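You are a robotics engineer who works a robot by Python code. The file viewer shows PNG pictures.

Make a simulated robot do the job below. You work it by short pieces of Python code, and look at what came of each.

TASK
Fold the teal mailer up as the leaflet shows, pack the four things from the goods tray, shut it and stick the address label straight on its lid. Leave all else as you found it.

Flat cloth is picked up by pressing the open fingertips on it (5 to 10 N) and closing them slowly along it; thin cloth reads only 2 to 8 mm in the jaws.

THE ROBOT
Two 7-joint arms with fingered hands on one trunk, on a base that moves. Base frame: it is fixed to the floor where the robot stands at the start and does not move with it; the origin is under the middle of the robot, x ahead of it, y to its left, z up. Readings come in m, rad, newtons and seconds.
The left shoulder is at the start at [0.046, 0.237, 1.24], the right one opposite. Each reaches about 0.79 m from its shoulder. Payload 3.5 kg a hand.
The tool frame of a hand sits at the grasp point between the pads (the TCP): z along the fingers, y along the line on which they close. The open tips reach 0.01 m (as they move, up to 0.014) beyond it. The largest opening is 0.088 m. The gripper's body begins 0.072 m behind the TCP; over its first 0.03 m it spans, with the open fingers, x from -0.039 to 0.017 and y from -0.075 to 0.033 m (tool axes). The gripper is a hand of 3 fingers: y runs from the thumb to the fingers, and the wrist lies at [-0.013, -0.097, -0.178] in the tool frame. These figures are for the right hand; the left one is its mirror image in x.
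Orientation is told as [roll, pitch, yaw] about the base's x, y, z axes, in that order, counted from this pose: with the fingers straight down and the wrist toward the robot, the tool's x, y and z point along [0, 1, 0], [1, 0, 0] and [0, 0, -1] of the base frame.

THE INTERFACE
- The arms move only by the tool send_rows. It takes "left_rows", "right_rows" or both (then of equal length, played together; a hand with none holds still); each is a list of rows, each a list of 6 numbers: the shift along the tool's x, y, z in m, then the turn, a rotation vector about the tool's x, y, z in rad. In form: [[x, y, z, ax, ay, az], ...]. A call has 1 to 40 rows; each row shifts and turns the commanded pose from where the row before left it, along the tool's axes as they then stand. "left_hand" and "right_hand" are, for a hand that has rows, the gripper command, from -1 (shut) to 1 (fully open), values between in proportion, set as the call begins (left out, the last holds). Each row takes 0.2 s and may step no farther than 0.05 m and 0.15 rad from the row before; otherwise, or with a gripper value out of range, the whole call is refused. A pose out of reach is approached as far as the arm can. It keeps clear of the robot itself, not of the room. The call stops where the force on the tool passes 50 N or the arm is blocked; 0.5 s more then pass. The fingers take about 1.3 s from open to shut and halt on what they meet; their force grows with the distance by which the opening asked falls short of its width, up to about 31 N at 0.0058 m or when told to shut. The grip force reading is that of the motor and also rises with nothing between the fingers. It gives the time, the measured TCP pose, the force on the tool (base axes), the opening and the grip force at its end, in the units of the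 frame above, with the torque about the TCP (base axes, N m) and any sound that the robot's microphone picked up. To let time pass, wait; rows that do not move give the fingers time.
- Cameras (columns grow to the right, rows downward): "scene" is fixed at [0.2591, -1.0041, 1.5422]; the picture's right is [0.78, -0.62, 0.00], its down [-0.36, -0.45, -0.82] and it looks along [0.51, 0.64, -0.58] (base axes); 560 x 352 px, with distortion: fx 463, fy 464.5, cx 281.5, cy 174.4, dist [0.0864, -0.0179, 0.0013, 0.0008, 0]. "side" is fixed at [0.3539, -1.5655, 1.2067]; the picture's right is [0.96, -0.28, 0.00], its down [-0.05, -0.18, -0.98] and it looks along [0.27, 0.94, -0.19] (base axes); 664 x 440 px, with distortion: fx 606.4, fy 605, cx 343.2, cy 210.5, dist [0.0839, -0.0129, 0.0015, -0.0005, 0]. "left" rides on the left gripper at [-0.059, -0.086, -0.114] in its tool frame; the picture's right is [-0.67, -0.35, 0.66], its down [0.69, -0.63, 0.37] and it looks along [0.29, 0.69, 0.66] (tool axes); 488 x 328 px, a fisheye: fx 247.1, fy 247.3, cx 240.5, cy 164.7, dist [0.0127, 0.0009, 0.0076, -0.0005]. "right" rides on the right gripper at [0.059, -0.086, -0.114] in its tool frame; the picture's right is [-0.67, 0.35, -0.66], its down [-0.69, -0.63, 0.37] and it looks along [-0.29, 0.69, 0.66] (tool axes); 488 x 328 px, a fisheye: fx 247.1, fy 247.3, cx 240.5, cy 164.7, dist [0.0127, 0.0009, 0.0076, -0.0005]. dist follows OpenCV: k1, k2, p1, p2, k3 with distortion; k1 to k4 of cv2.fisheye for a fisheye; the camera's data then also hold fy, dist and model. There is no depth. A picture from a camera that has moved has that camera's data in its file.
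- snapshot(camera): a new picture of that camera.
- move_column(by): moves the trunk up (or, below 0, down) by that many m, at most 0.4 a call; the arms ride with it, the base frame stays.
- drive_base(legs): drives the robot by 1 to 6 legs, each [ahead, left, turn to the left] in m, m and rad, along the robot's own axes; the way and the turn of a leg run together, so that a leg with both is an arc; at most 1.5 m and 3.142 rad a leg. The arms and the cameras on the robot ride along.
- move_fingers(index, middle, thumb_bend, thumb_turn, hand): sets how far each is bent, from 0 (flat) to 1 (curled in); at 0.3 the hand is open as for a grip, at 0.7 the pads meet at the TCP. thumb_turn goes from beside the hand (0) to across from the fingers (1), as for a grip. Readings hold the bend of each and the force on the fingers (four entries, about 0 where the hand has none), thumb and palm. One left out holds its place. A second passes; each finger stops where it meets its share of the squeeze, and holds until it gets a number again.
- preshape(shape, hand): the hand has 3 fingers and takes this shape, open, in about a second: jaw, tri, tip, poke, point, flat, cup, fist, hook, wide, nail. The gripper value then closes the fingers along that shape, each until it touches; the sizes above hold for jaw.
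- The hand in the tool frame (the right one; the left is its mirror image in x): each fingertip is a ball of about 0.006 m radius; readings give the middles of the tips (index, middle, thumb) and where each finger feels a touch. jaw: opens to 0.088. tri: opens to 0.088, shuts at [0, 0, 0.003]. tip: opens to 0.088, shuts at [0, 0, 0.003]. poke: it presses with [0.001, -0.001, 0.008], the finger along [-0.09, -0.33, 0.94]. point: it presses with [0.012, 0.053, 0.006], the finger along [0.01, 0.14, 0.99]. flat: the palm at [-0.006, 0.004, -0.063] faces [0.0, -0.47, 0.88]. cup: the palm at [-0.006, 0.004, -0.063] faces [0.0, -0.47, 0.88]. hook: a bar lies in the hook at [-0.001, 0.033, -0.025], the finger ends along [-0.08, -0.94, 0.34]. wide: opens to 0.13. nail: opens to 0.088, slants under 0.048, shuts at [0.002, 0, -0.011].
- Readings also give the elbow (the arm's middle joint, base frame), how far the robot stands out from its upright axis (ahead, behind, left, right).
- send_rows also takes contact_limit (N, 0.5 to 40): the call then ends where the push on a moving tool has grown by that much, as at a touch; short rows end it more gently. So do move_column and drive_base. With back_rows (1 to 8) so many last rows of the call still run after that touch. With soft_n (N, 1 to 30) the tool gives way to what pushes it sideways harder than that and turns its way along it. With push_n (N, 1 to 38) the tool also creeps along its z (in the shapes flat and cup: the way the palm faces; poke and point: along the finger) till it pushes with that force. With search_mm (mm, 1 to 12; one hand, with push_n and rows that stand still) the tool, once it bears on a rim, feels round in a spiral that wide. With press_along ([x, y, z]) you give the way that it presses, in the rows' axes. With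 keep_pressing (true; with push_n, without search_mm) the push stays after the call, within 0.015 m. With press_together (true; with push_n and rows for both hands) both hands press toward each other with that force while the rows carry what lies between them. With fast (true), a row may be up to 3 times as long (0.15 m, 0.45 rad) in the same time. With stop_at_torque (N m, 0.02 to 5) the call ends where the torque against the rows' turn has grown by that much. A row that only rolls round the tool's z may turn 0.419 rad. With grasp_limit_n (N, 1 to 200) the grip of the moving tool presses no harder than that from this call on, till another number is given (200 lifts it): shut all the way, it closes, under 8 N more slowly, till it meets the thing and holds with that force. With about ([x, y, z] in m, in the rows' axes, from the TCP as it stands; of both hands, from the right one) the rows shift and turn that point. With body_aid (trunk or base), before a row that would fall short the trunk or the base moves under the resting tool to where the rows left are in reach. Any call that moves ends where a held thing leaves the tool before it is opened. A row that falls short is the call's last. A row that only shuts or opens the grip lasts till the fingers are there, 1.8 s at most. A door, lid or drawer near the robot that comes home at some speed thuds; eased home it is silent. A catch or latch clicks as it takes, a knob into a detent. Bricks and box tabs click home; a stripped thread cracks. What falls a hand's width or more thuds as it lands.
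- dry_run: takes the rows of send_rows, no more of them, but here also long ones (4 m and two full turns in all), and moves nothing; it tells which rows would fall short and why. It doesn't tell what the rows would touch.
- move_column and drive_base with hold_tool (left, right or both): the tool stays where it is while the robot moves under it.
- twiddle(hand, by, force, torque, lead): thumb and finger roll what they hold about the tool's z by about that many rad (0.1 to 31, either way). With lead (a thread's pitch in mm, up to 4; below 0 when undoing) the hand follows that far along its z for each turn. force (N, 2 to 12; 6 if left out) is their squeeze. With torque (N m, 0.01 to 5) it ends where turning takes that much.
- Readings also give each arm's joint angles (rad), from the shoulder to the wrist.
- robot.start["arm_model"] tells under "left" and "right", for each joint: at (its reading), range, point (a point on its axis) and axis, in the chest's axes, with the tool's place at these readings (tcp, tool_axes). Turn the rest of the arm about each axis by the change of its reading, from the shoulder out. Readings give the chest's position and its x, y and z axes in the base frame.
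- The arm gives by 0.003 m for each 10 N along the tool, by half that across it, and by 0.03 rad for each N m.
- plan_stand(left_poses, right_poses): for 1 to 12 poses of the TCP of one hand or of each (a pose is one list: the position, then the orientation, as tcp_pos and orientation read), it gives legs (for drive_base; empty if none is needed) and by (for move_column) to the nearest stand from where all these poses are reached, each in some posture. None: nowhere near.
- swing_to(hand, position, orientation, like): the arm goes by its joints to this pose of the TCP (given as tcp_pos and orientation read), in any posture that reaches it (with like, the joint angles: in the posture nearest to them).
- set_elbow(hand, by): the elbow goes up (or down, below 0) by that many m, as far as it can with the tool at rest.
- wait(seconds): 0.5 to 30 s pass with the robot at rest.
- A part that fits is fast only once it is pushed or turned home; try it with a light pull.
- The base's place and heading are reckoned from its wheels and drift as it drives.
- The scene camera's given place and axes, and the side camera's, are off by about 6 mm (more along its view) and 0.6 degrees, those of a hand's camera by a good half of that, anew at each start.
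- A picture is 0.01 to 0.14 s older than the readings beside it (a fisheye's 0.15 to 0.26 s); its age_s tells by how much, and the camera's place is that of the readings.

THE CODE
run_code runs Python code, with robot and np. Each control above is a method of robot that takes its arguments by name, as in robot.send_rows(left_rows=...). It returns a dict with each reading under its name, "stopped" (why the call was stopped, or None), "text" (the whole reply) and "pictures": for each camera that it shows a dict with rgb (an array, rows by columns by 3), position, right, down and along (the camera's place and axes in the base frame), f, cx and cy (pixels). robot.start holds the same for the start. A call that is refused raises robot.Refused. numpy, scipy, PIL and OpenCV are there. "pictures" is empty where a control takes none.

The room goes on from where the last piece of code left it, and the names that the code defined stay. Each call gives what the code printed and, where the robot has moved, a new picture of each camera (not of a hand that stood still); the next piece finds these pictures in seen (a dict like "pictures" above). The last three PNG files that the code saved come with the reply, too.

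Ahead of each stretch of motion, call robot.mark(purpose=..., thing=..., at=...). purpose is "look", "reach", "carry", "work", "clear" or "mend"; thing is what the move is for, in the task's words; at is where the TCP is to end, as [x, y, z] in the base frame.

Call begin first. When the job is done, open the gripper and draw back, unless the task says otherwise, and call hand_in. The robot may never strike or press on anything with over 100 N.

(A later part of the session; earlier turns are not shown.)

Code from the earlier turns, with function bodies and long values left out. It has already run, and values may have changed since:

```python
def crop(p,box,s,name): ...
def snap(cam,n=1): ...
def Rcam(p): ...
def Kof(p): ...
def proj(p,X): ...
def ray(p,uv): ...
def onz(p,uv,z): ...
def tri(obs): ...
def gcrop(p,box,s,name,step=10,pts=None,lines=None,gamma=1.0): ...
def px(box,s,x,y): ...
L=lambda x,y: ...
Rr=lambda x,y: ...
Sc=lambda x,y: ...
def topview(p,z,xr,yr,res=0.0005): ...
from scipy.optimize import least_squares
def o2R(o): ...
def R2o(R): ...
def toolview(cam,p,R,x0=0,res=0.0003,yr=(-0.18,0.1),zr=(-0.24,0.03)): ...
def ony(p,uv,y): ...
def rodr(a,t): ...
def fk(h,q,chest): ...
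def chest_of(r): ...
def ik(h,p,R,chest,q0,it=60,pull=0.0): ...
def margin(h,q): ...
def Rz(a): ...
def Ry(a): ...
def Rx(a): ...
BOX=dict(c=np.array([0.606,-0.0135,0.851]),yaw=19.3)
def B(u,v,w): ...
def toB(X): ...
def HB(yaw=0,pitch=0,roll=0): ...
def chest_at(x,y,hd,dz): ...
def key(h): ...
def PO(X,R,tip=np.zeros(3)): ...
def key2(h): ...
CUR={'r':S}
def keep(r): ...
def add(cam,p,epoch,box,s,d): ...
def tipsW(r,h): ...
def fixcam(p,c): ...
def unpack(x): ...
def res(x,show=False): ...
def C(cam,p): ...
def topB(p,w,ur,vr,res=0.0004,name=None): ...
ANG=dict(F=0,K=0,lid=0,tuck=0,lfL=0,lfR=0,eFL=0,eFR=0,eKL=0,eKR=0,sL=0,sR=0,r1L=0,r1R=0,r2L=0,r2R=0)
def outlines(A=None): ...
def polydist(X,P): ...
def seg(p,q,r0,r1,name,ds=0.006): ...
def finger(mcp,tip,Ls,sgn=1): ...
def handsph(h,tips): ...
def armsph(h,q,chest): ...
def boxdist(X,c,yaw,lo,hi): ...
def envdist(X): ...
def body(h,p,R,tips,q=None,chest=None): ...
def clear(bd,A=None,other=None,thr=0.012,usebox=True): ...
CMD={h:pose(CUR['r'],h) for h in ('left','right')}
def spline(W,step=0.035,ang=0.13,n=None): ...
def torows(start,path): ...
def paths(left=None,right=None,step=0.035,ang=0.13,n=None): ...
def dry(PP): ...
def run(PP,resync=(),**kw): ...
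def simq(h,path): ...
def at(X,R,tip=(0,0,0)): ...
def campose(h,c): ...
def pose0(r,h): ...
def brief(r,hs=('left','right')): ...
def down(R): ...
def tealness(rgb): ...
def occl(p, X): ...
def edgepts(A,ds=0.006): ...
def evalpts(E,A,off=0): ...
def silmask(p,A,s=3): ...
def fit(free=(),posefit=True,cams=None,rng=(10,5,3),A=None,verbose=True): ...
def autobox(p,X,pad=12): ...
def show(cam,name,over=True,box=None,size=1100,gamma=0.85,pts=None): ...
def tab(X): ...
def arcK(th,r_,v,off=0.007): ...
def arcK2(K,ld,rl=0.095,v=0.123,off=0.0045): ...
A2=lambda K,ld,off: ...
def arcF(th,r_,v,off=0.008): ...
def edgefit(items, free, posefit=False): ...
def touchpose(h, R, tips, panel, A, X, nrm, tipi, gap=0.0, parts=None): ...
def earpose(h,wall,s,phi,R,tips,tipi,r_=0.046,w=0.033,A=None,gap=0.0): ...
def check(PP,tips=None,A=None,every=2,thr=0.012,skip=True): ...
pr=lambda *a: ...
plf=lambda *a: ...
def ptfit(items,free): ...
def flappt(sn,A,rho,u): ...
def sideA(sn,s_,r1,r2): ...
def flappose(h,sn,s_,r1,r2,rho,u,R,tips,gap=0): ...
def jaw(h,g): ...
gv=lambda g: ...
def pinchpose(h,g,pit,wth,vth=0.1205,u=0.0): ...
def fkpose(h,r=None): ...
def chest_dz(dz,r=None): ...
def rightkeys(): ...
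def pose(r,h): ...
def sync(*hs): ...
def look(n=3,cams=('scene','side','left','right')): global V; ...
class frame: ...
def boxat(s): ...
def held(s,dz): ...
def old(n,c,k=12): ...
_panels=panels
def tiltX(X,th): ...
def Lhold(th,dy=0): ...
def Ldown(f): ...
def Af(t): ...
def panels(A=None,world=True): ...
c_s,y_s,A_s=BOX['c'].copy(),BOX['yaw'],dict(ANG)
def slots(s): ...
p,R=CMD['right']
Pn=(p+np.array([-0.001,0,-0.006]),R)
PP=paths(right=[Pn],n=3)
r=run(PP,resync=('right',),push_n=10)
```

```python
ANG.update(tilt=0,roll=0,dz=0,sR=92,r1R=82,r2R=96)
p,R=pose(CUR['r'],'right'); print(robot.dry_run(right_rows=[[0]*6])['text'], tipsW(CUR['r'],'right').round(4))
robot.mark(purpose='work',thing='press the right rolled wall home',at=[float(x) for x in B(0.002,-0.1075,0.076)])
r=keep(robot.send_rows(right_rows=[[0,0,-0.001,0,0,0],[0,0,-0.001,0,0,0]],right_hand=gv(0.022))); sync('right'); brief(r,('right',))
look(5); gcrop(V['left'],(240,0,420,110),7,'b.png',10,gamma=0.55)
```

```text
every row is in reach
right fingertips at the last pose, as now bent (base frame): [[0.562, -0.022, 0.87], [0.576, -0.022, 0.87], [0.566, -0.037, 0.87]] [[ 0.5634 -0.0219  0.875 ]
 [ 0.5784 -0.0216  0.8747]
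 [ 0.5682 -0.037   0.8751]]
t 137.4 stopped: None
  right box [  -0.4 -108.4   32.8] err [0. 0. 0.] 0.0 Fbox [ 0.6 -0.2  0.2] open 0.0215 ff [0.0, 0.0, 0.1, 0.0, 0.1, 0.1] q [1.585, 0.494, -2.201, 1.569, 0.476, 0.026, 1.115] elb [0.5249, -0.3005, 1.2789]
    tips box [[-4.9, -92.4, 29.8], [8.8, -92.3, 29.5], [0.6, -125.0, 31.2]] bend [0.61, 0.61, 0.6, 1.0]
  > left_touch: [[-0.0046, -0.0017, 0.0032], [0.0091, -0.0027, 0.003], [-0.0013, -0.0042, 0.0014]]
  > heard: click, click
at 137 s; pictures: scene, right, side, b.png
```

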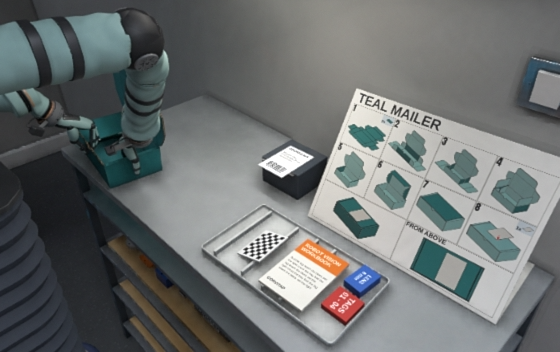

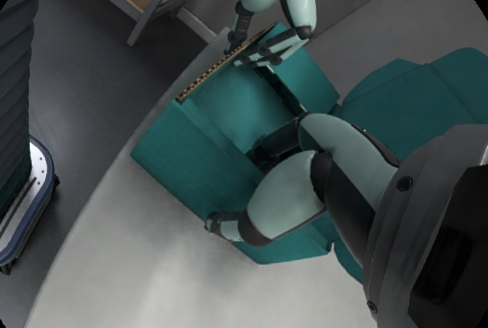

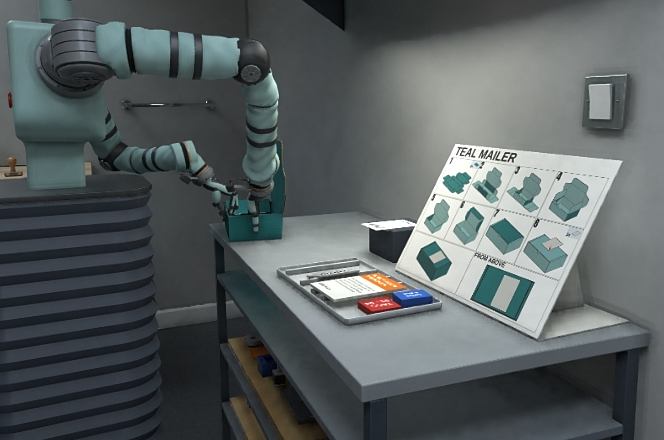

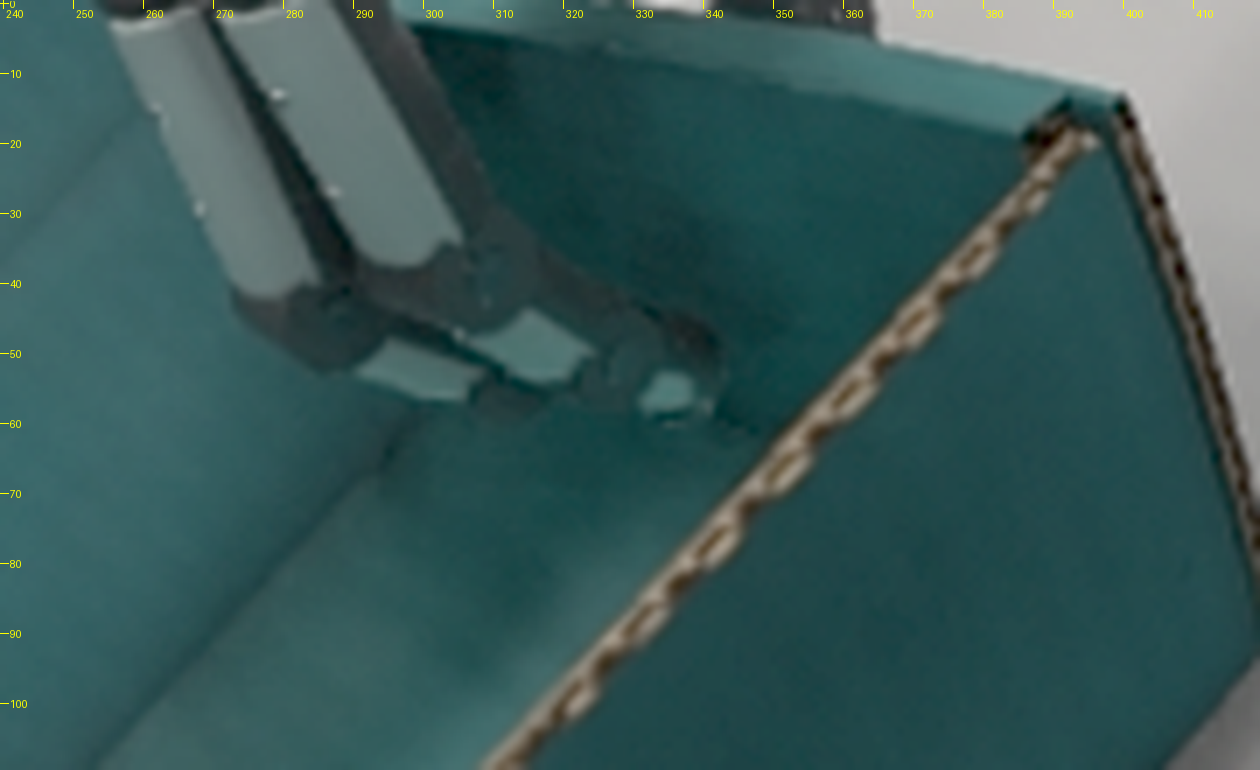

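```python
look(4); fit(('K','sR'),rng=(6,4,3)); ANG.update(sL=86,r1L=65,r2L=70)
print(robot.dry_run(left_rows=[[0]*6],right_rows=[[0]*6])['text']); sync('left','right'); print(tipsW(CUR['r'],'left').round(4),tipsW(CUR['r'],'right').round(4))
T46=jaw('left',0.048); PLa,_=pinchpose('left',0.048,-5,0.027,0.124)
p,R=CMD['left']
WL=[(p+np.array([0,0,0.022]),R),(B(-0.052,0.040,0.092),HB(-18,-4)),(B(-0.018,0.080,0.098),HB(-62,-5)),(PLa[0]+np.array([0,0,0.048]),HB(-86,-5)),PLa]
PP=paths(left=WL,step=0.022,ang=0.13); print(len(PP['left'])); check(PP,tips={'left':T46},every=1,thr=0.01); dry(PP)
show('right','c.png',True,(100,0,400,300),1000)
```

```text
fit [0.5713 0.0791 0.8407] -2.67 {'K': (np.float64(85.8), np.float64(0.1)), 'sR': (np.float64(92.3), np.float64(0.5))} n [('scene', 154), ('side', 236), ('left', 112), ('right', 168)] rms 0.61
every row is in reach
left fingertips at the last pose, as now bent (base frame): [[0.508, 0.103, 0.873], [0.51, 0.117, 0.873], [0.5, 0.107, 0.873]]
right fingertips at the last pose, as now bent (base frame): [[0.562, -0.013, 0.87], [0.576, -0.014, 0.87], [0.566, -0.046, 0.871]]
[[0.5098 0.1024 0.8763]
 [0.5114 0.1175 0.8758]
 [0.5014 0.1085 0.8766]] [[ 0.5622 -0.0128  0.8705]
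 [ 0.5759 -0.0134  0.8701]
 [ 0.5664 -0.0457  0.8719]]
15
0 left m0.37 e0.000 
0  (still) right index3~r2R:4 middle3~r2R:4 thumb2~sR:7 index3~eFR:10 middle3~eKR:10 thumb2~eFR:10 thumb2~eKR:10
1 left m0.34 e0.000 
1  (still) right index3~r2R:4 middle3~r2R:4 thumb2~sR:7 index3~eFR:10 middle3~eKR:10 thumb2~eFR:10 thumb2~eKR:10
2 left m0.35 e0.000 
2  (still) right index3~r2R:4 middle3~r2R:4 thumb2~sR:7 index3~eFR:10 middle3~eKR:10 thumb2~eFR:10 thumb2~eKR:10
3 left m0.38 e0.000 
3  (still) right index3~r2R:4 middle3~r2R:4 thumb2~sR:7 index3~eFR:10 middle3~eKR:10 thumb2~eFR:10 thumb2~eKR:10
4 left m0.43 e0.000 
4  (still) right index3~r2R:4 middle3~r2R:4 thumb2~sR:7 index3~eFR:10 middle3~eKR:10 thumb2~eFR:10 thumb2~eKR:10
5 left m0.49 e0.000 
5  (still) right index3~r2R:4 middle3~r2R:4 thumb2~sR:7 index3~eFR:10 middle3~eKR:10 thumb2~eFR:10 thumb2~eKR:10
6 left m0.56 e0.000 
6  (still) right index3~r2R:4 middle3~r2R:4 thumb2~sR:7 index3~eFR:10 middle3~eKR:10 thumb2~eFR:10 thumb2~eKR:10
7 left m0.64 e0.000 
7  (still) right index3~r2R:4 middle3~r2R:4 thumb2~sR:7 index3~eFR:10 middle3~eKR:10 thumb2~eFR:10 thumb2~eKR:10
8 left m0.73 e0.000 
8  (still) right index3~r2R:4 middle3~r2R:4 thumb2~sR:7 index3~eFR:10 middle3~eKR:10 thumb2~eFR:10 thumb2~eKR:10
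9 left m0.83 e0.000 
9  (still) right index3~r2R:4 middle3~r2R:4 thumb2~sR:7 index3~eFR:10 middle3~eKR:10 thumb2~eFR:10 thumb2~eKR:10
10 left m0.76 e0.000 
10  (still) right index3~r2R:4 middle3~r2R:4 thumb2~sR:7 index3~eFR:10 middle3~eKR:10 thumb2~eFR:10 thumb2~eKR:10
11 left m0.66 e0.000 thumb2~r1L:9 thumb2~sL:9 thumb2~r2L:10
11  (still) right index3~r2R:4 middle3~r2R:4 thumb2~sR:7 index3~eFR:10 middle3~eKR:10 thumb2~eFR:10 thumb2~eKR:10
12 left m0.62 e0.000 thumb2~r1L:2 thumb2~sL:2 thumb2~r2L:6
12  (still) right index3~r2R:4 middle3~r2R:4 thumb2~sR:7 index3~eFR:10 middle3~eKR:10 thumb2~eFR:10 thumb2~eKR:10
13 left m0.63 e0.000 thumb2~r1L:1 thumb2~sL:1 thumb2~r2L:7 thumb2~eFL:9
13  (still) right index3~r2R:4 middle3~r2R:4 thumb2~sR:7 index3~eFR:10 middle3~eKR:10 thumb2~eFR:10 thumb2~eKR:10
14 left m0.66 e0.000 index3~r2L:-5 middle3~r2L:-5 thumb1~r1L:-2 thumb1~sL:-2 thumb2~r1L:1 thumb2~sL:1 thumb1~r2L:3 thumb2~r2L:7 thumb2~eFL:9 thumb2~eKL:9
14  (still) right index3~r2R:4 middle3~r2R:4 thumb2~sR:7 index3~eFR:10 middle3~eKR:10 thumb2~eFR:10 thumb2~eKR:10
every row is in reach
left fingertips at the last pose, as now bent (base frame): [[0.568, 0.171, 0.866], [0.582, 0.169, 0.866], [0.573, 0.179, 0.866]]
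c.png right (100, 0, 400, 300) 3.333
at 137 s; pictures: scene, side, c.png
```

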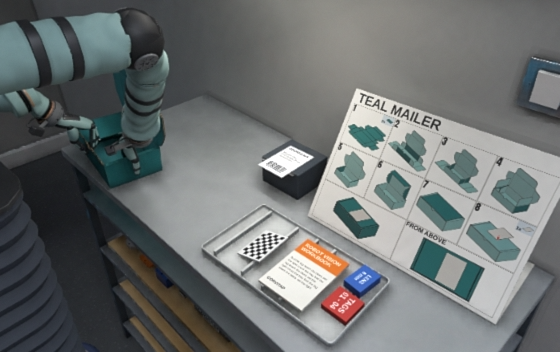

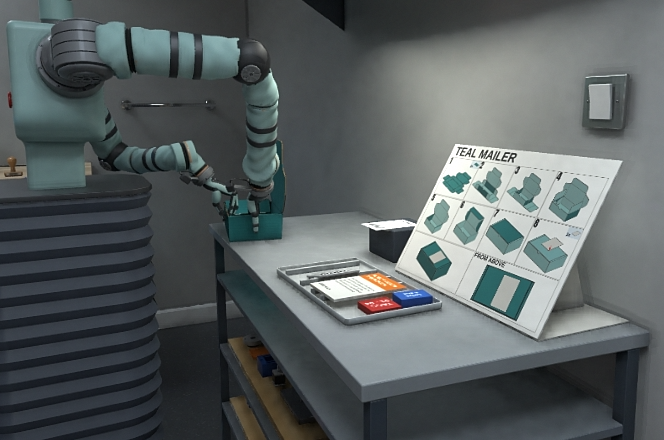

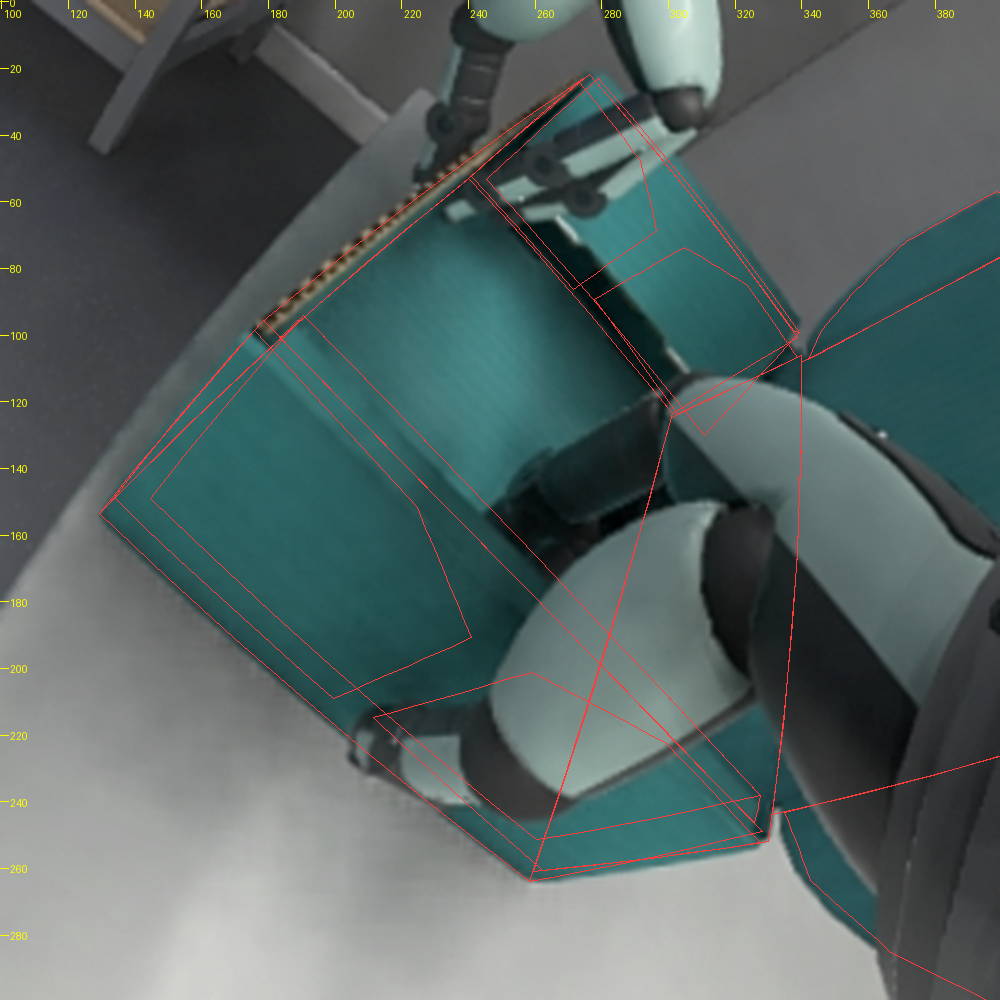

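```python
def tabpts(sn,A):
    return np.array([flappt(sn,{**ANG,**A},0.064,u)[0] for u in (-0.035,0.035)])
f=lambda x:np.r_[(proj(V['right'],tabpts('L',dict(sL=x[0],r1L=x[1],r2L=x[2])))-[[270,68.5],[302,108]]).ravel(),(x-[86,65,70])*[1,.2,.05]]
x=least_squares(f,np.array([86,62,62.])).x; print(x.round(1),f(x).round(1)); ANG.update(sL=x[0],r1L=x[1],r2L=x[2])
T42L=jaw('left',0.042); PLa,_=pinchpose('left',0.042,-7,0.028,0.1255)
p,R=CMD['left']
WL=[(p+np.array([0,0,0.022]),R),(B(-0.052,0.042,0.092),HB(-18,-4)),(B(-0.018,0.084,0.098),HB(-62,-6)),(PLa[0]+np.array([0,0.002,0.050]),HB(-86,-7)),PLa]
PP=paths(left=WL,step=0.022,ang=0.13); n=len(PP['left']); print(toB(PLa[0]+T42L@PLa[1].T).round(4))
p,R=CMD['right']; PP['right']=[(p,R)]*n
robot.mark(purpose='mend',thing='left inner flap that came loose',at=[float(x) for x in PLa[0]])
r=run(PP,left_hand=gv(0.042),right_hand=-1)
look(4); ANG.update(r1L=68,r2L=72); fit(('K','sL'),rng=(6,4,3))
show('left','b.png',True,(0,0,488,328),1200); show('right','c.png',False,(150,0,400,200),1000)
```

```text
[84.  59.8 64.3] [-3.6 -2.3  3.1  4.6 -2.  -1.  -0.3]
[[-0.0052  0.071   0.0337]
 [ 0.0085  0.0712  0.0337]
 [-0.      0.1255  0.028 ]]
t 141.6 stopped: None
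  left box [-1.9 97.  29.4] err [-1.4 -1.2 -3.9] 0.5 Fbox [-1.3  0.6  1.5] open 0.0426 ff [1.0, 0.0, 0.0, 0.0, 2.2, 0.1] q [0.761, 0.773, -0.918, 1.197, 2.309, -1.408, -1.148] elb [0.3259, 0.3589, 1.1228]
    tips box [[-5.7, 69.4, 29.8], [6.7, 69.7, 29.2], [-2.2, 124.0, 23.1]] bend [0.51, 0.51, 0.52, 1.0]
  right box [   0.6 -108.9   31.2] err [ 0.8 -0.6 -1.6] 0.8 Fbox [-0.2 -0.9 -0.4] open 0.0057 ff [23.5, 7.0, 0.0, 0.0, 29.8, 0.1] q [1.581, 0.501, -2.192, 1.583, 0.483, -0.005, 1.121] elb [0.5254, -0.2996, 1.2797]
    tips box [[-3.7, -98.6, 26.6], [9.0, -103.7, 30.5], [-2.5, -116.1, 29.8]] bend [0.66, 0.71, 0.66, 1.0]
  > left_touch: [[-0.0129, 0.0278, -0.0453], -, [0.0046, -0.0265, 0.0026]]
  > right_touch: [[0.0062, 0.0066, 0.0032], [-0.0063, 0.0019, 0.001], [0.0021, -0.0041, 0.0015]]
  > heard: click, click
fit [0.5726 0.0783 0.8407] -1.26 {'K': (np.float64(87.3), np.float64(0.6)), 'sL': (np.float64(84.2), np.float64(1.3))} n [('scene', 12), ('side', 6), ('left', 14), ('right', 9)] rms 0.73
b.png left (0, 0, 488, 328) 2.459
c.png right (150, 0, 400, 200) 4.0
at 142 s; pictures: scene, right, left, side, b.png, c.png
```

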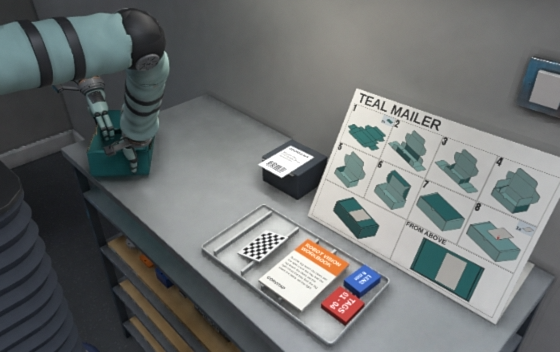

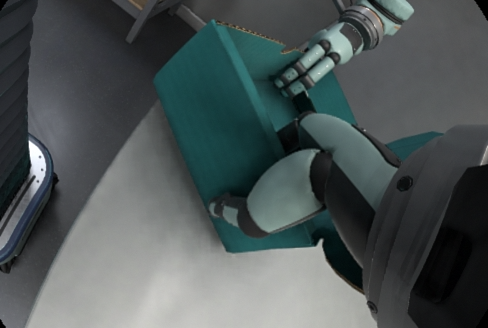

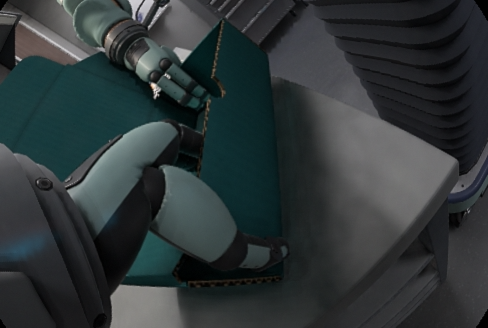

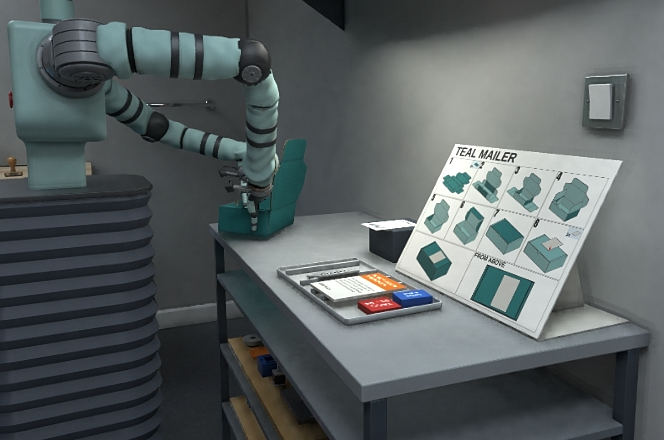

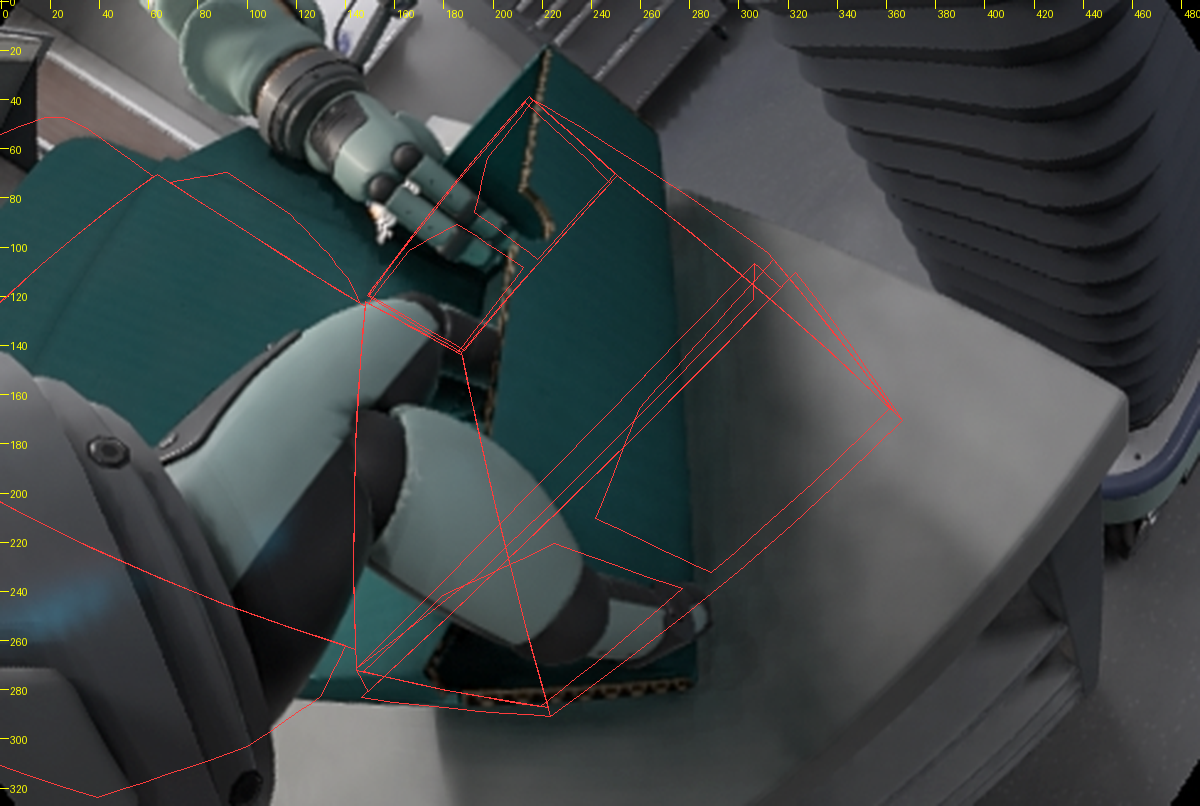

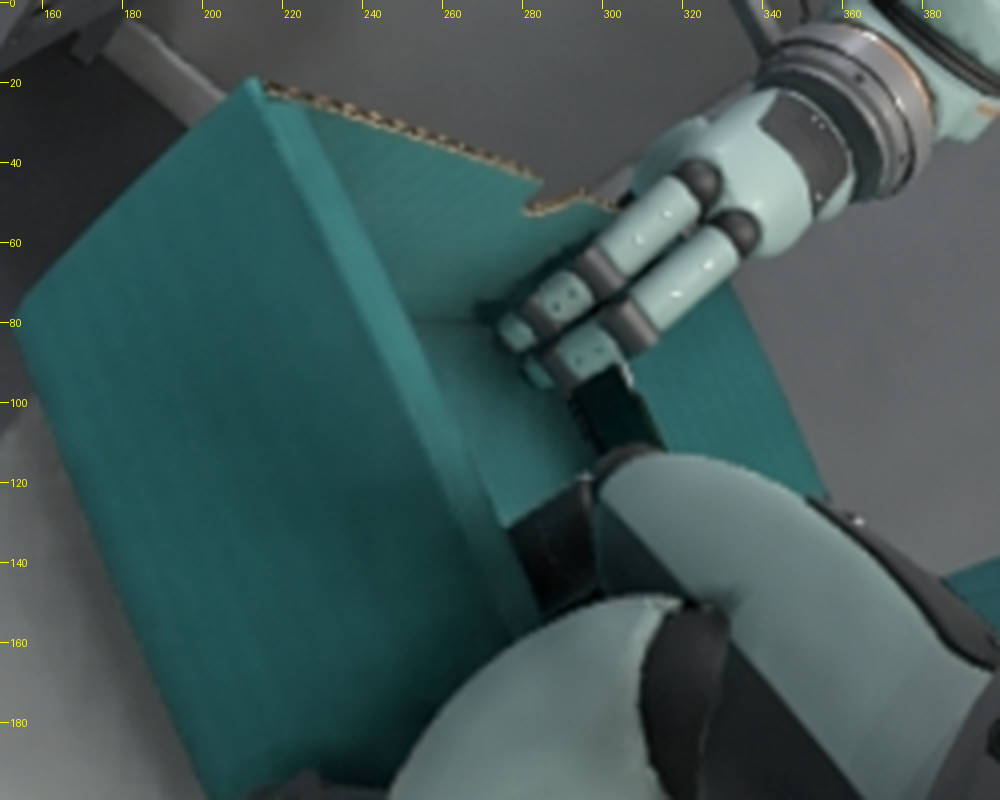

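```python
look(6)
def ptfit6(items,free=('tilt','roll','dz'),x0=None):
    c0,y0,A0=BOX['c'].copy(),BOX['yaw'],dict(ANG)
    def f(x):
        BOX['c']=c0+np.r_[x[:2]*1e-3,0]; BOX['yaw']=y0+x[2]
        for i,k in enumerate(free): ANG[k]=A0[k]+x[3+i]
        PN=panels(); return np.r_[np.concatenate([proj(V[c],PN[k][i])[0]-uv for c,k,i,uv in items]),x*0.005]
    s_=least_squares(f,np.zeros(3+len(free))); e=f(s_.x); print(BOX['c'].round(4),round(BOX['yaw'],1),{k:round(ANG[k],1) for k in free},e[:2*len(items)].round(1))
ANG.update(sL=85,r1L=60,r2L=64,K=86,F=90); BOX['yaw']=-25; ANG['tilt']=18
ptfit6([('left','F',1,(222,18)),('left','F',0,(265,53)),('left','sL',0,(283,278)),('right','sR',0,(154,76)),('right','sR',3,(213,19)),('right','sR',1,(229,252)),('right','sR',2,(316,246))])
fit(('tilt','roll','dz','K','sL','F'),rng=(8,5,3))
P=panels(); print('base corners (table frame)',tab(P['base']))
show('left','b.png',True,(0,0,488,328),1200,gamma=0.6); show('right','c.png',True,(0,0,488,328),1200); show('side','a.png',True,(200,125,320,255),900)
brief(CUR['r'])
```

```text
[0.5889 0.0803 0.8407] -28.8 {'tilt': np.float64(4.8), 'roll': np.float64(-2.7), 'dz': np.float64(4.5)} [ 0.2 -0.2  2.6  0.4 -2.3 -5.2 -0.8  3.4  5.   2.1 -1.1  0.7 -1.6 -6. ]
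fit [0.5879 0.0806 0.8407] -29.39 {'tilt': (np.float64(3.9), np.float64(0.2)), 'roll': (np.float64(-2.4), np.float64(0.1)), 'dz': (np.float64(5.3), np.float64(0.3)), 'K': (np.float64(80.9), np.float64(0.3)), 'sL': (np.float64(73.5), np.float64(3.5)), 'F': (np.float64(91.5), np.float64(0.4))} n [('scene', 166), ('side', 282), ('left', 98), ('right', 117)] rms 0.52
base corners (table frame) [[-0.0139 -0.2157  0.02  ]
 [ 0.0945 -0.2923  0.0109]
 [ 0.2231 -0.1092  0.0017]
 [ 0.1148 -0.0326  0.0108]]
b.png left (0, 0, 488, 328) 2.459
c.png right (0, 0, 488, 328) 2.459
a.png side (200, 125, 320, 255) 6.923
t 141.6 stopped: None
  left box [-59.   76.3  29.4] err [-0.7 -1.7 -3.9] 0.5 Fbox [-1.5 -0.   1.5] open 0.0426 ff [1.0, 0.0, 0.0, 0.0, 2.2, 0.1] q [0.761, 0.773, -0.918, 1.197, 2.309, -1.408, -1.148] elb [0.3259, 0.3589, 1.1228]
    tips box [[-50.0, 49.9, 29.8], [-39.1, 55.8, 29.2], [-71.4, 100.3, 23.1]] bend [0.51, 0.51, 0.52, 1.0]
  right box [  35.8 -106.5   31.2] err [ 1.  -0.2 -1.6] 0.8 Fbox [ 0.3 -0.9 -0.4] open 0.0057 ff [23.5, 7.0, 0.0, 0.0, 29.8, 0.1] q [1.581, 0.501, -2.192, 1.583, 0.483, -0.005, 1.121] elb [0.5254, -0.2996, 1.2797]
    tips box [[27.4, -99.3, 26.6], [41.0, -98.1, 30.5], [36.2, -114.3, 29.8]] bend [0.66, 0.71, 0.66, 1.0]
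  > left_touch: [[-0.0129, 0.0278, -0.0453], -, [0.0046, -0.0265, 0.0026]]
  > right_touch: [[0.0062, 0.0066, 0.0032], [-0.0063, 0.0019, 0.001], [0.0021, -0.0041, 0.0015]]
  > heard: click, click
at 142 s; pictures: b.png, c.png, a.png
```

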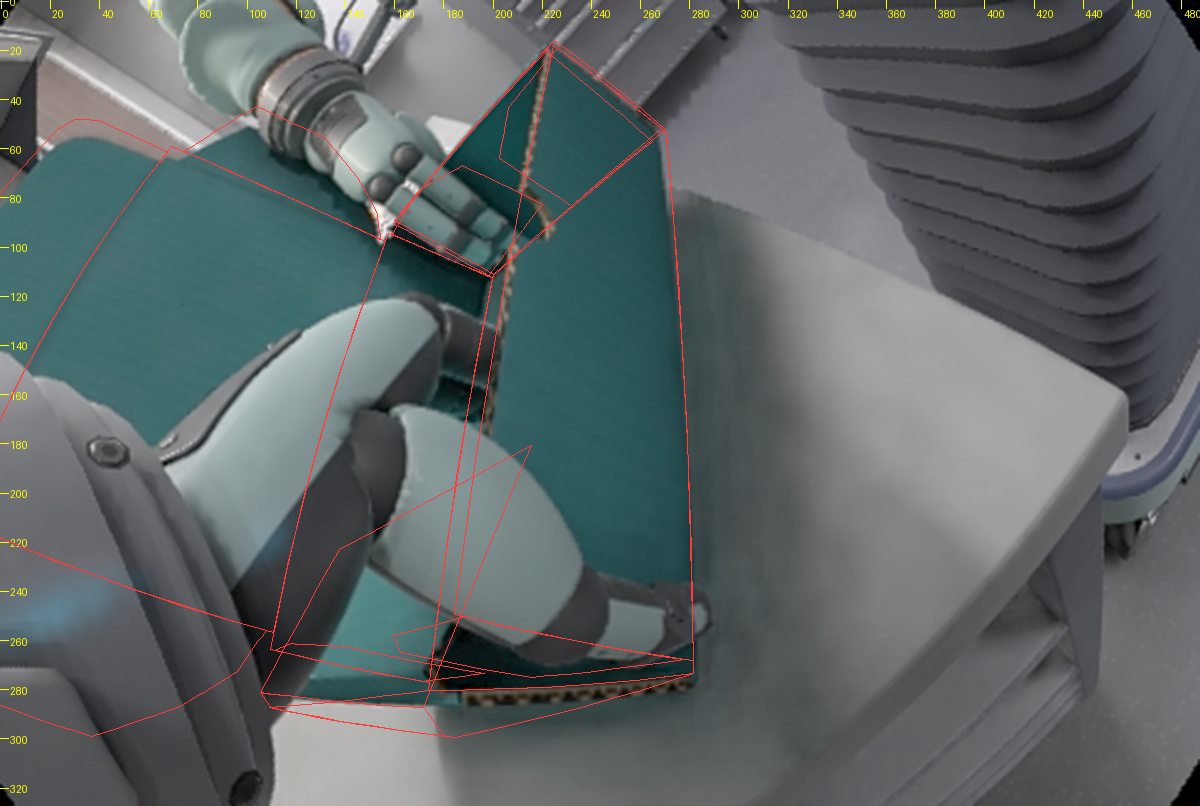

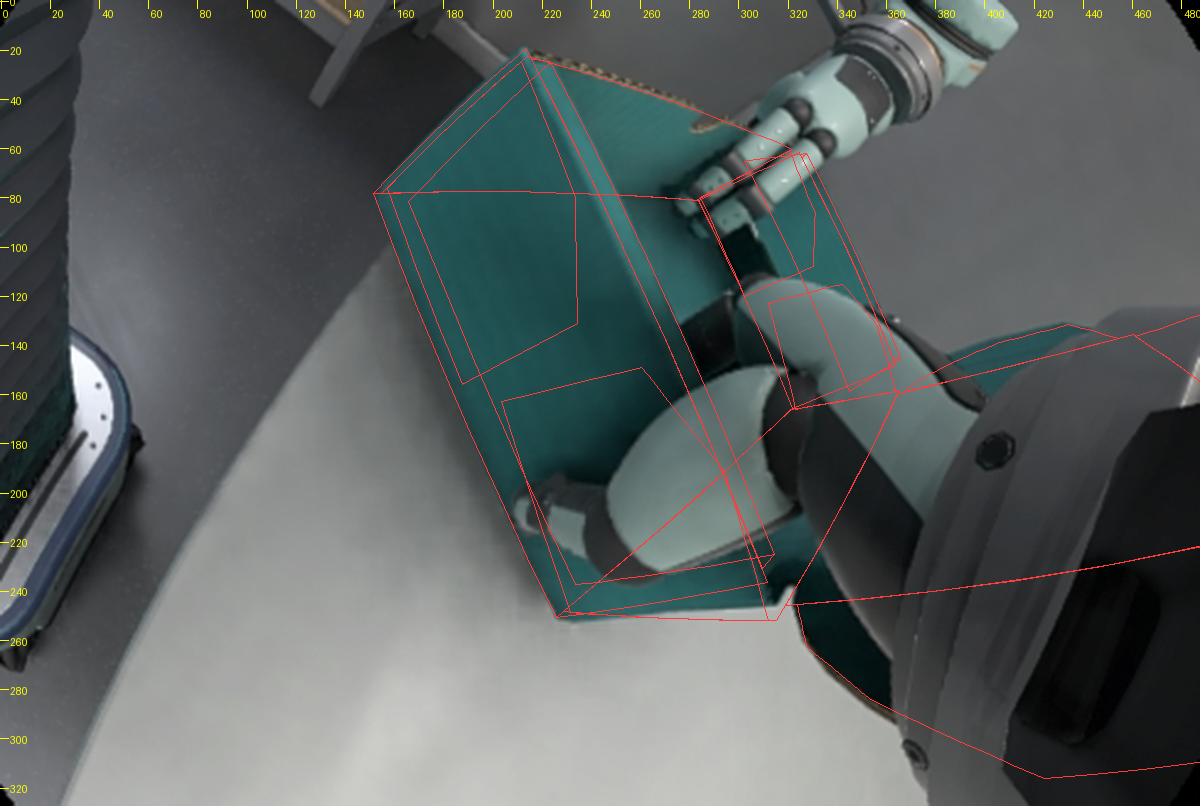

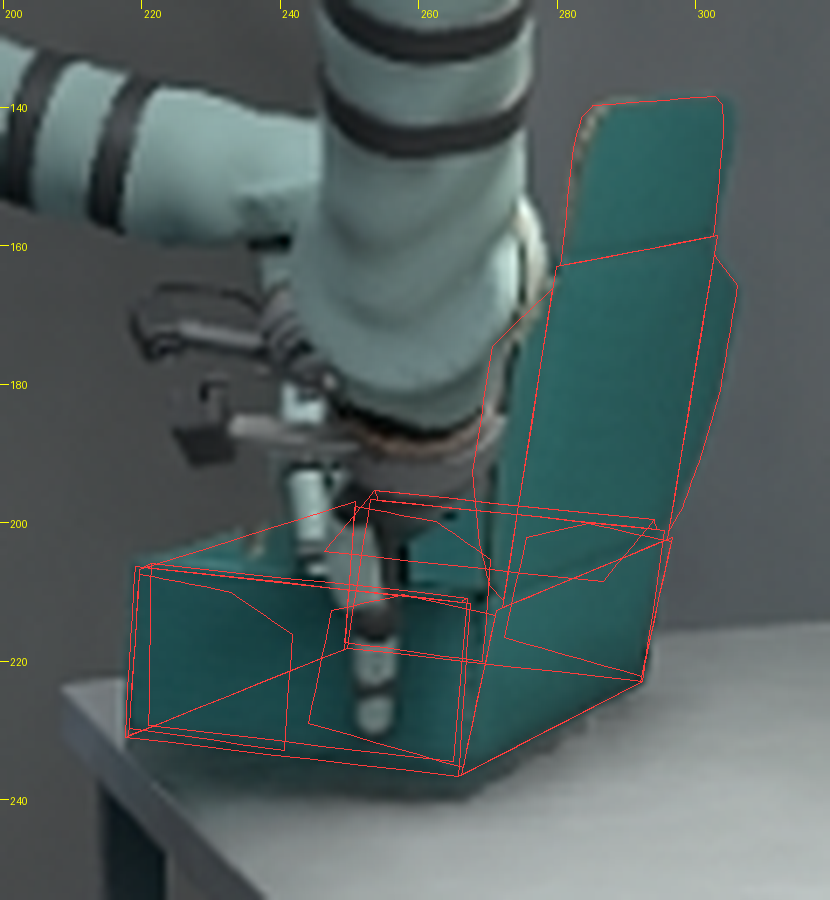

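```python
p,R=CMD['right']; vax=Rz(BOX['yaw'])@np.array([0,1.,0])
Pr=(p+np.array([0,0,-0.0135]),rodr(vax,np.radians(-4))@Rz(-24)@R)
PP=paths(right=[Pr],n=5); pl,Rl=CMD['left']
PP['left']=spline([CMD['left'],(pl+Rz(BOX['yaw'])@np.array([0.001,-0.002,0.004]),Rz(12)@Rl)],n=5)
ANG0=dict(ANG); check(PP,tips={'left':jaw('left',0.06)},A=dict(tilt=0,roll=0,dz=0,sL=85,K=85),every=4,thr=0.006); dry(PP)
robot.mark(purpose='mend',thing='teal mailer: set it flat again',at=[float(x) for x in Pr[0]])
r=run(PP,left_hand=gv(0.06))
look(5); ANG.update(tilt=1,roll=0,dz=0,sL=85,K=84); fit(('tilt','roll','dz','K','F'),rng=(10,6,3))
print('base corners (table frame)',tab(panels()['base']))
show('left','b.png',True,(0,0,488,328),1200,gamma=0.6); show('right','c.png',True,(0,0,488,328),1200); show('scene','a.png',True,(60,30,205,215),900)
```

```text
0 left m0.60 e0.000 middle3~r2L:1 thumb1~F:2 thumb1~r2L:2 thumb1~eFL:3 thumb1~r1L:3 thumb1~sL:3 thumb2~F:3 thumb2~eFL:3 thumb2~sL:3
0 right m0.42 e0.000 wrist~lfR:-17 flange~lfR:-10 palm~lfR:-4 thumb2~sR:-4 index3~r2R:-2 middle3~r2R:-2 thumb2~eKR:-2 index3~eKR:3 middle3~eKR:4 thumb2~r2R:4 thumb1~r1R:5 thumb1~sR:5 index3~sR:6 middle3~sR:6
4 left m0.76 e0.000 middle3~r2L:-3 index3~r2L:6
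4 right m0.73 e0.000 thumb2~sR:-5 middle3~r2R:-4 thumb2~eKR:-2 flange~lfR:0 index3~r2R:0 middle3~eKR:1 thumb2~r2R:3 middle3~sR:4 thumb1~sR:4 index3~eKR:5 thumb1~eKR:5 thumb1~r1R:5
every row is in reach
left fingertips at the last pose, as now bent (base frame): [[0.574, 0.147, 0.874], [0.587, 0.149, 0.874], [0.569, 0.202, 0.868]]
right fingertips at the last pose, as now bent (base frame): [[0.566, -0.018, 0.855], [0.575, -0.028, 0.859], [0.56, -0.034, 0.859]]
t 143.9 stopped: None
  right box [  35.  -106.6   19. ] err [ 0.2 -0.2 -0.3] 0.7 Fbox [-0.3 -1.3  1.4] open 0.0054 ff [17.7, 10.7, 0.1, 0.1, 28.6, 0.0] q [1.358, 0.569, -1.923, 1.717, 0.571, -0.641, 1.412] elb [0.5165, -0.3372, 1.2225]
    tips box [[29.6, -99.7, 15.8], [46.6, -97.8, 17.8], [39.5, -114.6, 18.3]] bend [0.7, 0.7, 0.65, 1.0]
  left box [-58.3  73.5  32.3] err [-1.  -2.4 -5.1] 0.5 Fbox [-0.5  0.2  0.6] open 0.0615 ff [0.0, 0.1, 0.1, 0.0, 0.1, 0.0] q [0.696, 0.838, -0.901, 1.347, 2.182, -1.189, -1.004] elb [0.3034, 0.3739, 1.1242]
    tips box [[-39.9, 42.9, 32.0], [-28.9, 50.7, 34.1], [-80.8, 102.3, 24.9]] bend [0.43, 0.43, 0.42, 0.99]
  > right_touch: [[0.0049, 0.0044, 0.0029], [-0.0113, 0.0045, 0.002], [-0.0028, -0.0048, 0.0012]]
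fit [0.5851 0.0818 0.8407] -25.7 {'tilt': (np.float64(4.2), np.float64(0.2)), 'roll': (np.float64(0.7), np.float64(0.1)), 'dz': (np.float64(-1.3), np.float64(0.3)), 'K': (np.float64(83.1), np.float64(0.2)), 'F': (np.float64(91.0), np.float64(0.3))} n [('scene', 135), ('side', 309), ('left', 165), ('right', 124)] rms 0.62
base corners (table frame) [[-0.0132 -0.2224  0.0081]
 [ 0.1001 -0.2914 -0.0016]
 [ 0.2168 -0.1002  0.0011]
 [ 0.1035 -0.0312  0.0108]]
b.png left (0, 0, 488, 328) 2.459
c.png right (0, 0, 488, 328) 2.459
a.png scene (60, 30, 205, 215) 4.865
at 144 s; pictures: scene, right, left, side, b.png, c.png, a.png
```

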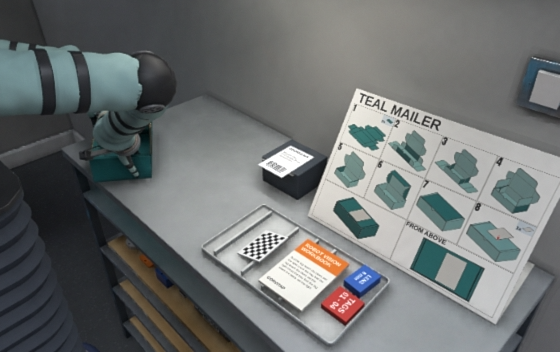

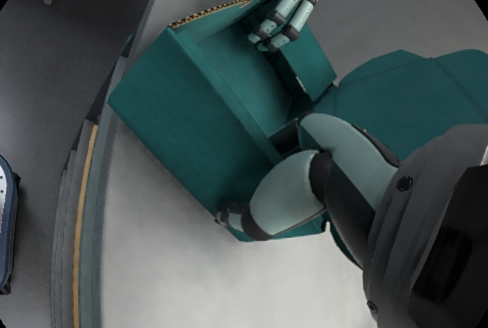

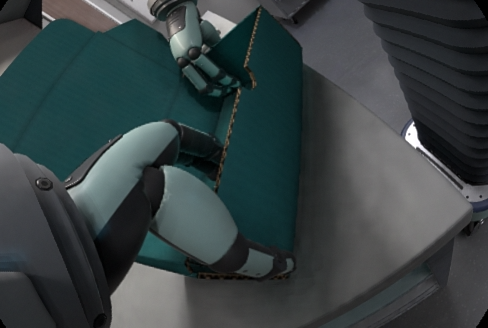

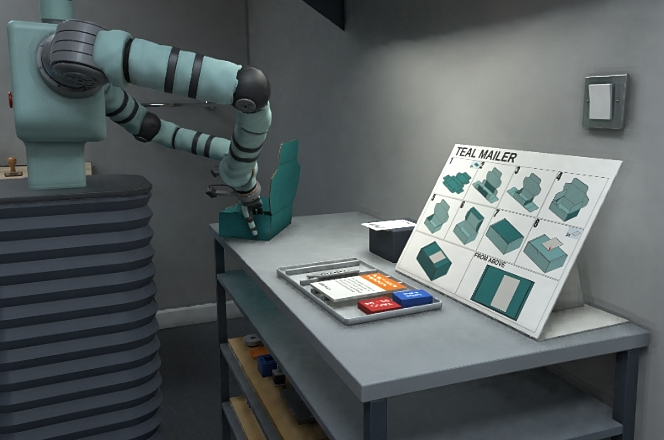

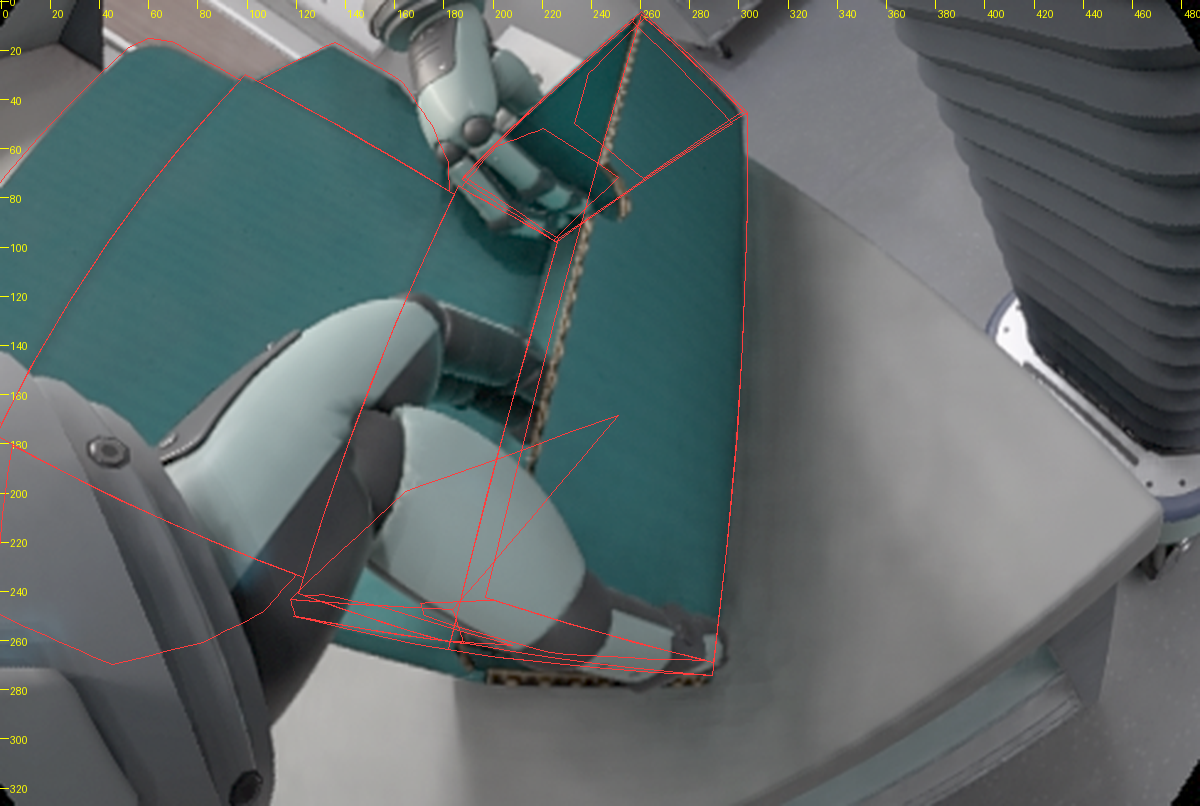

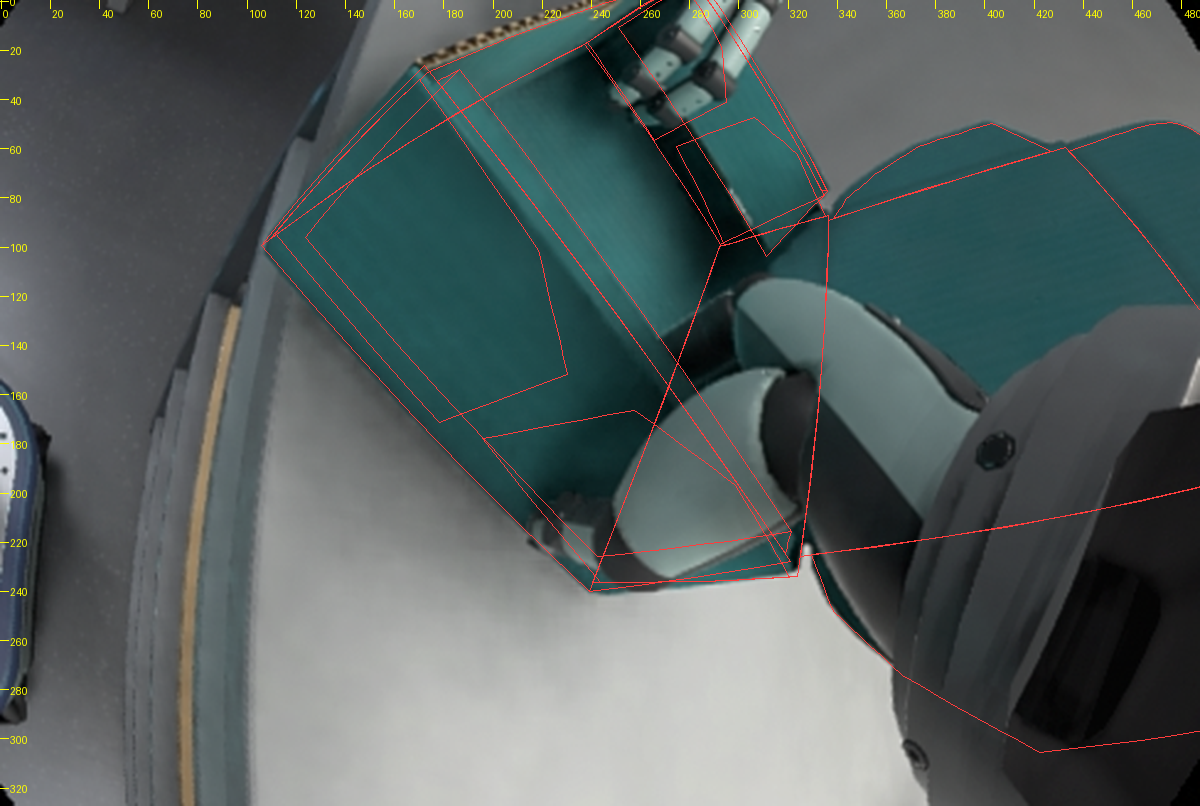

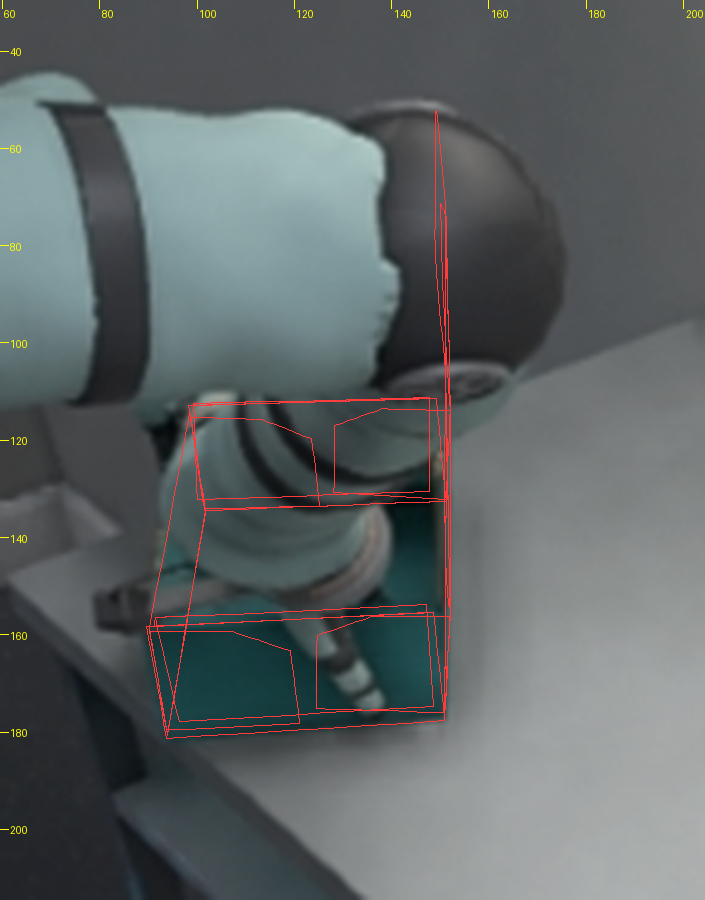

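```python
def f(x):
    A=dict(sL=x[0],r1L=x[1],r2L=x[2]); P=panels(A)
    return np.r_[proj(V['left'],P['sL'][3])[0]-[197,276],proj(V['right'],P['r2L'][1])[0]-[335,76],proj(V['right'],tabpts('L',A)[1])[0]-[299,83],(x-[80,60,64])*[.02,.2,.05]]
x=least_squares(f,np.array([80,62,62.])).x; print(x.round(1),f(x).round(1)); ANG.update(sL=x[0],r1L=x[1],r2L=x[2])
print(panels(dict(tilt=0,roll=0,dz=0),False)['r2L'].round(4),panels(dict(tilt=0,roll=0,dz=0),False)['sL'].round(4))
show('left','b.png',True,(100,150,330,320),1000,gamma=0.55); show('right','c.png',True,(220,0,370,130),1000,gamma=0.6)
print(robot.dry_run(left_rows=[[0]*6])['text'],tipsW(CUR['r'],'left').round(4))
```

```text
[79.7 62.  71.1] [-6.3 -0.4  0.8 -0.4  0.1  0.2 -0.   0.4  0.4]
[[-0.063   0.1186  0.0695]
 [ 0.063   0.1186  0.0695]
 [ 0.061   0.0661  0.0356]
 [-0.061   0.0661  0.0356]] [[-0.0665  0.112   0.001 ]
 [ 0.0665  0.112   0.001 ]
 [ 0.0665  0.1237  0.0655]
 [-0.0665  0.1237  0.0655]]
b.png left (100, 150, 330, 320) 4.348
c.png right (220, 0, 370, 130) 6.667
every row is in reach
left fingertips at the last pose, as now bent (base frame): [[0.574, 0.139, 0.874], [0.588, 0.14, 0.876], [0.568, 0.21, 0.866]] [[0.5742 0.1376 0.8727]
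 [0.5877 0.139  0.8748]
 [0.5678 0.2095 0.8656]]
at 144 s; pictures: scene, side, b.png, c.png
```

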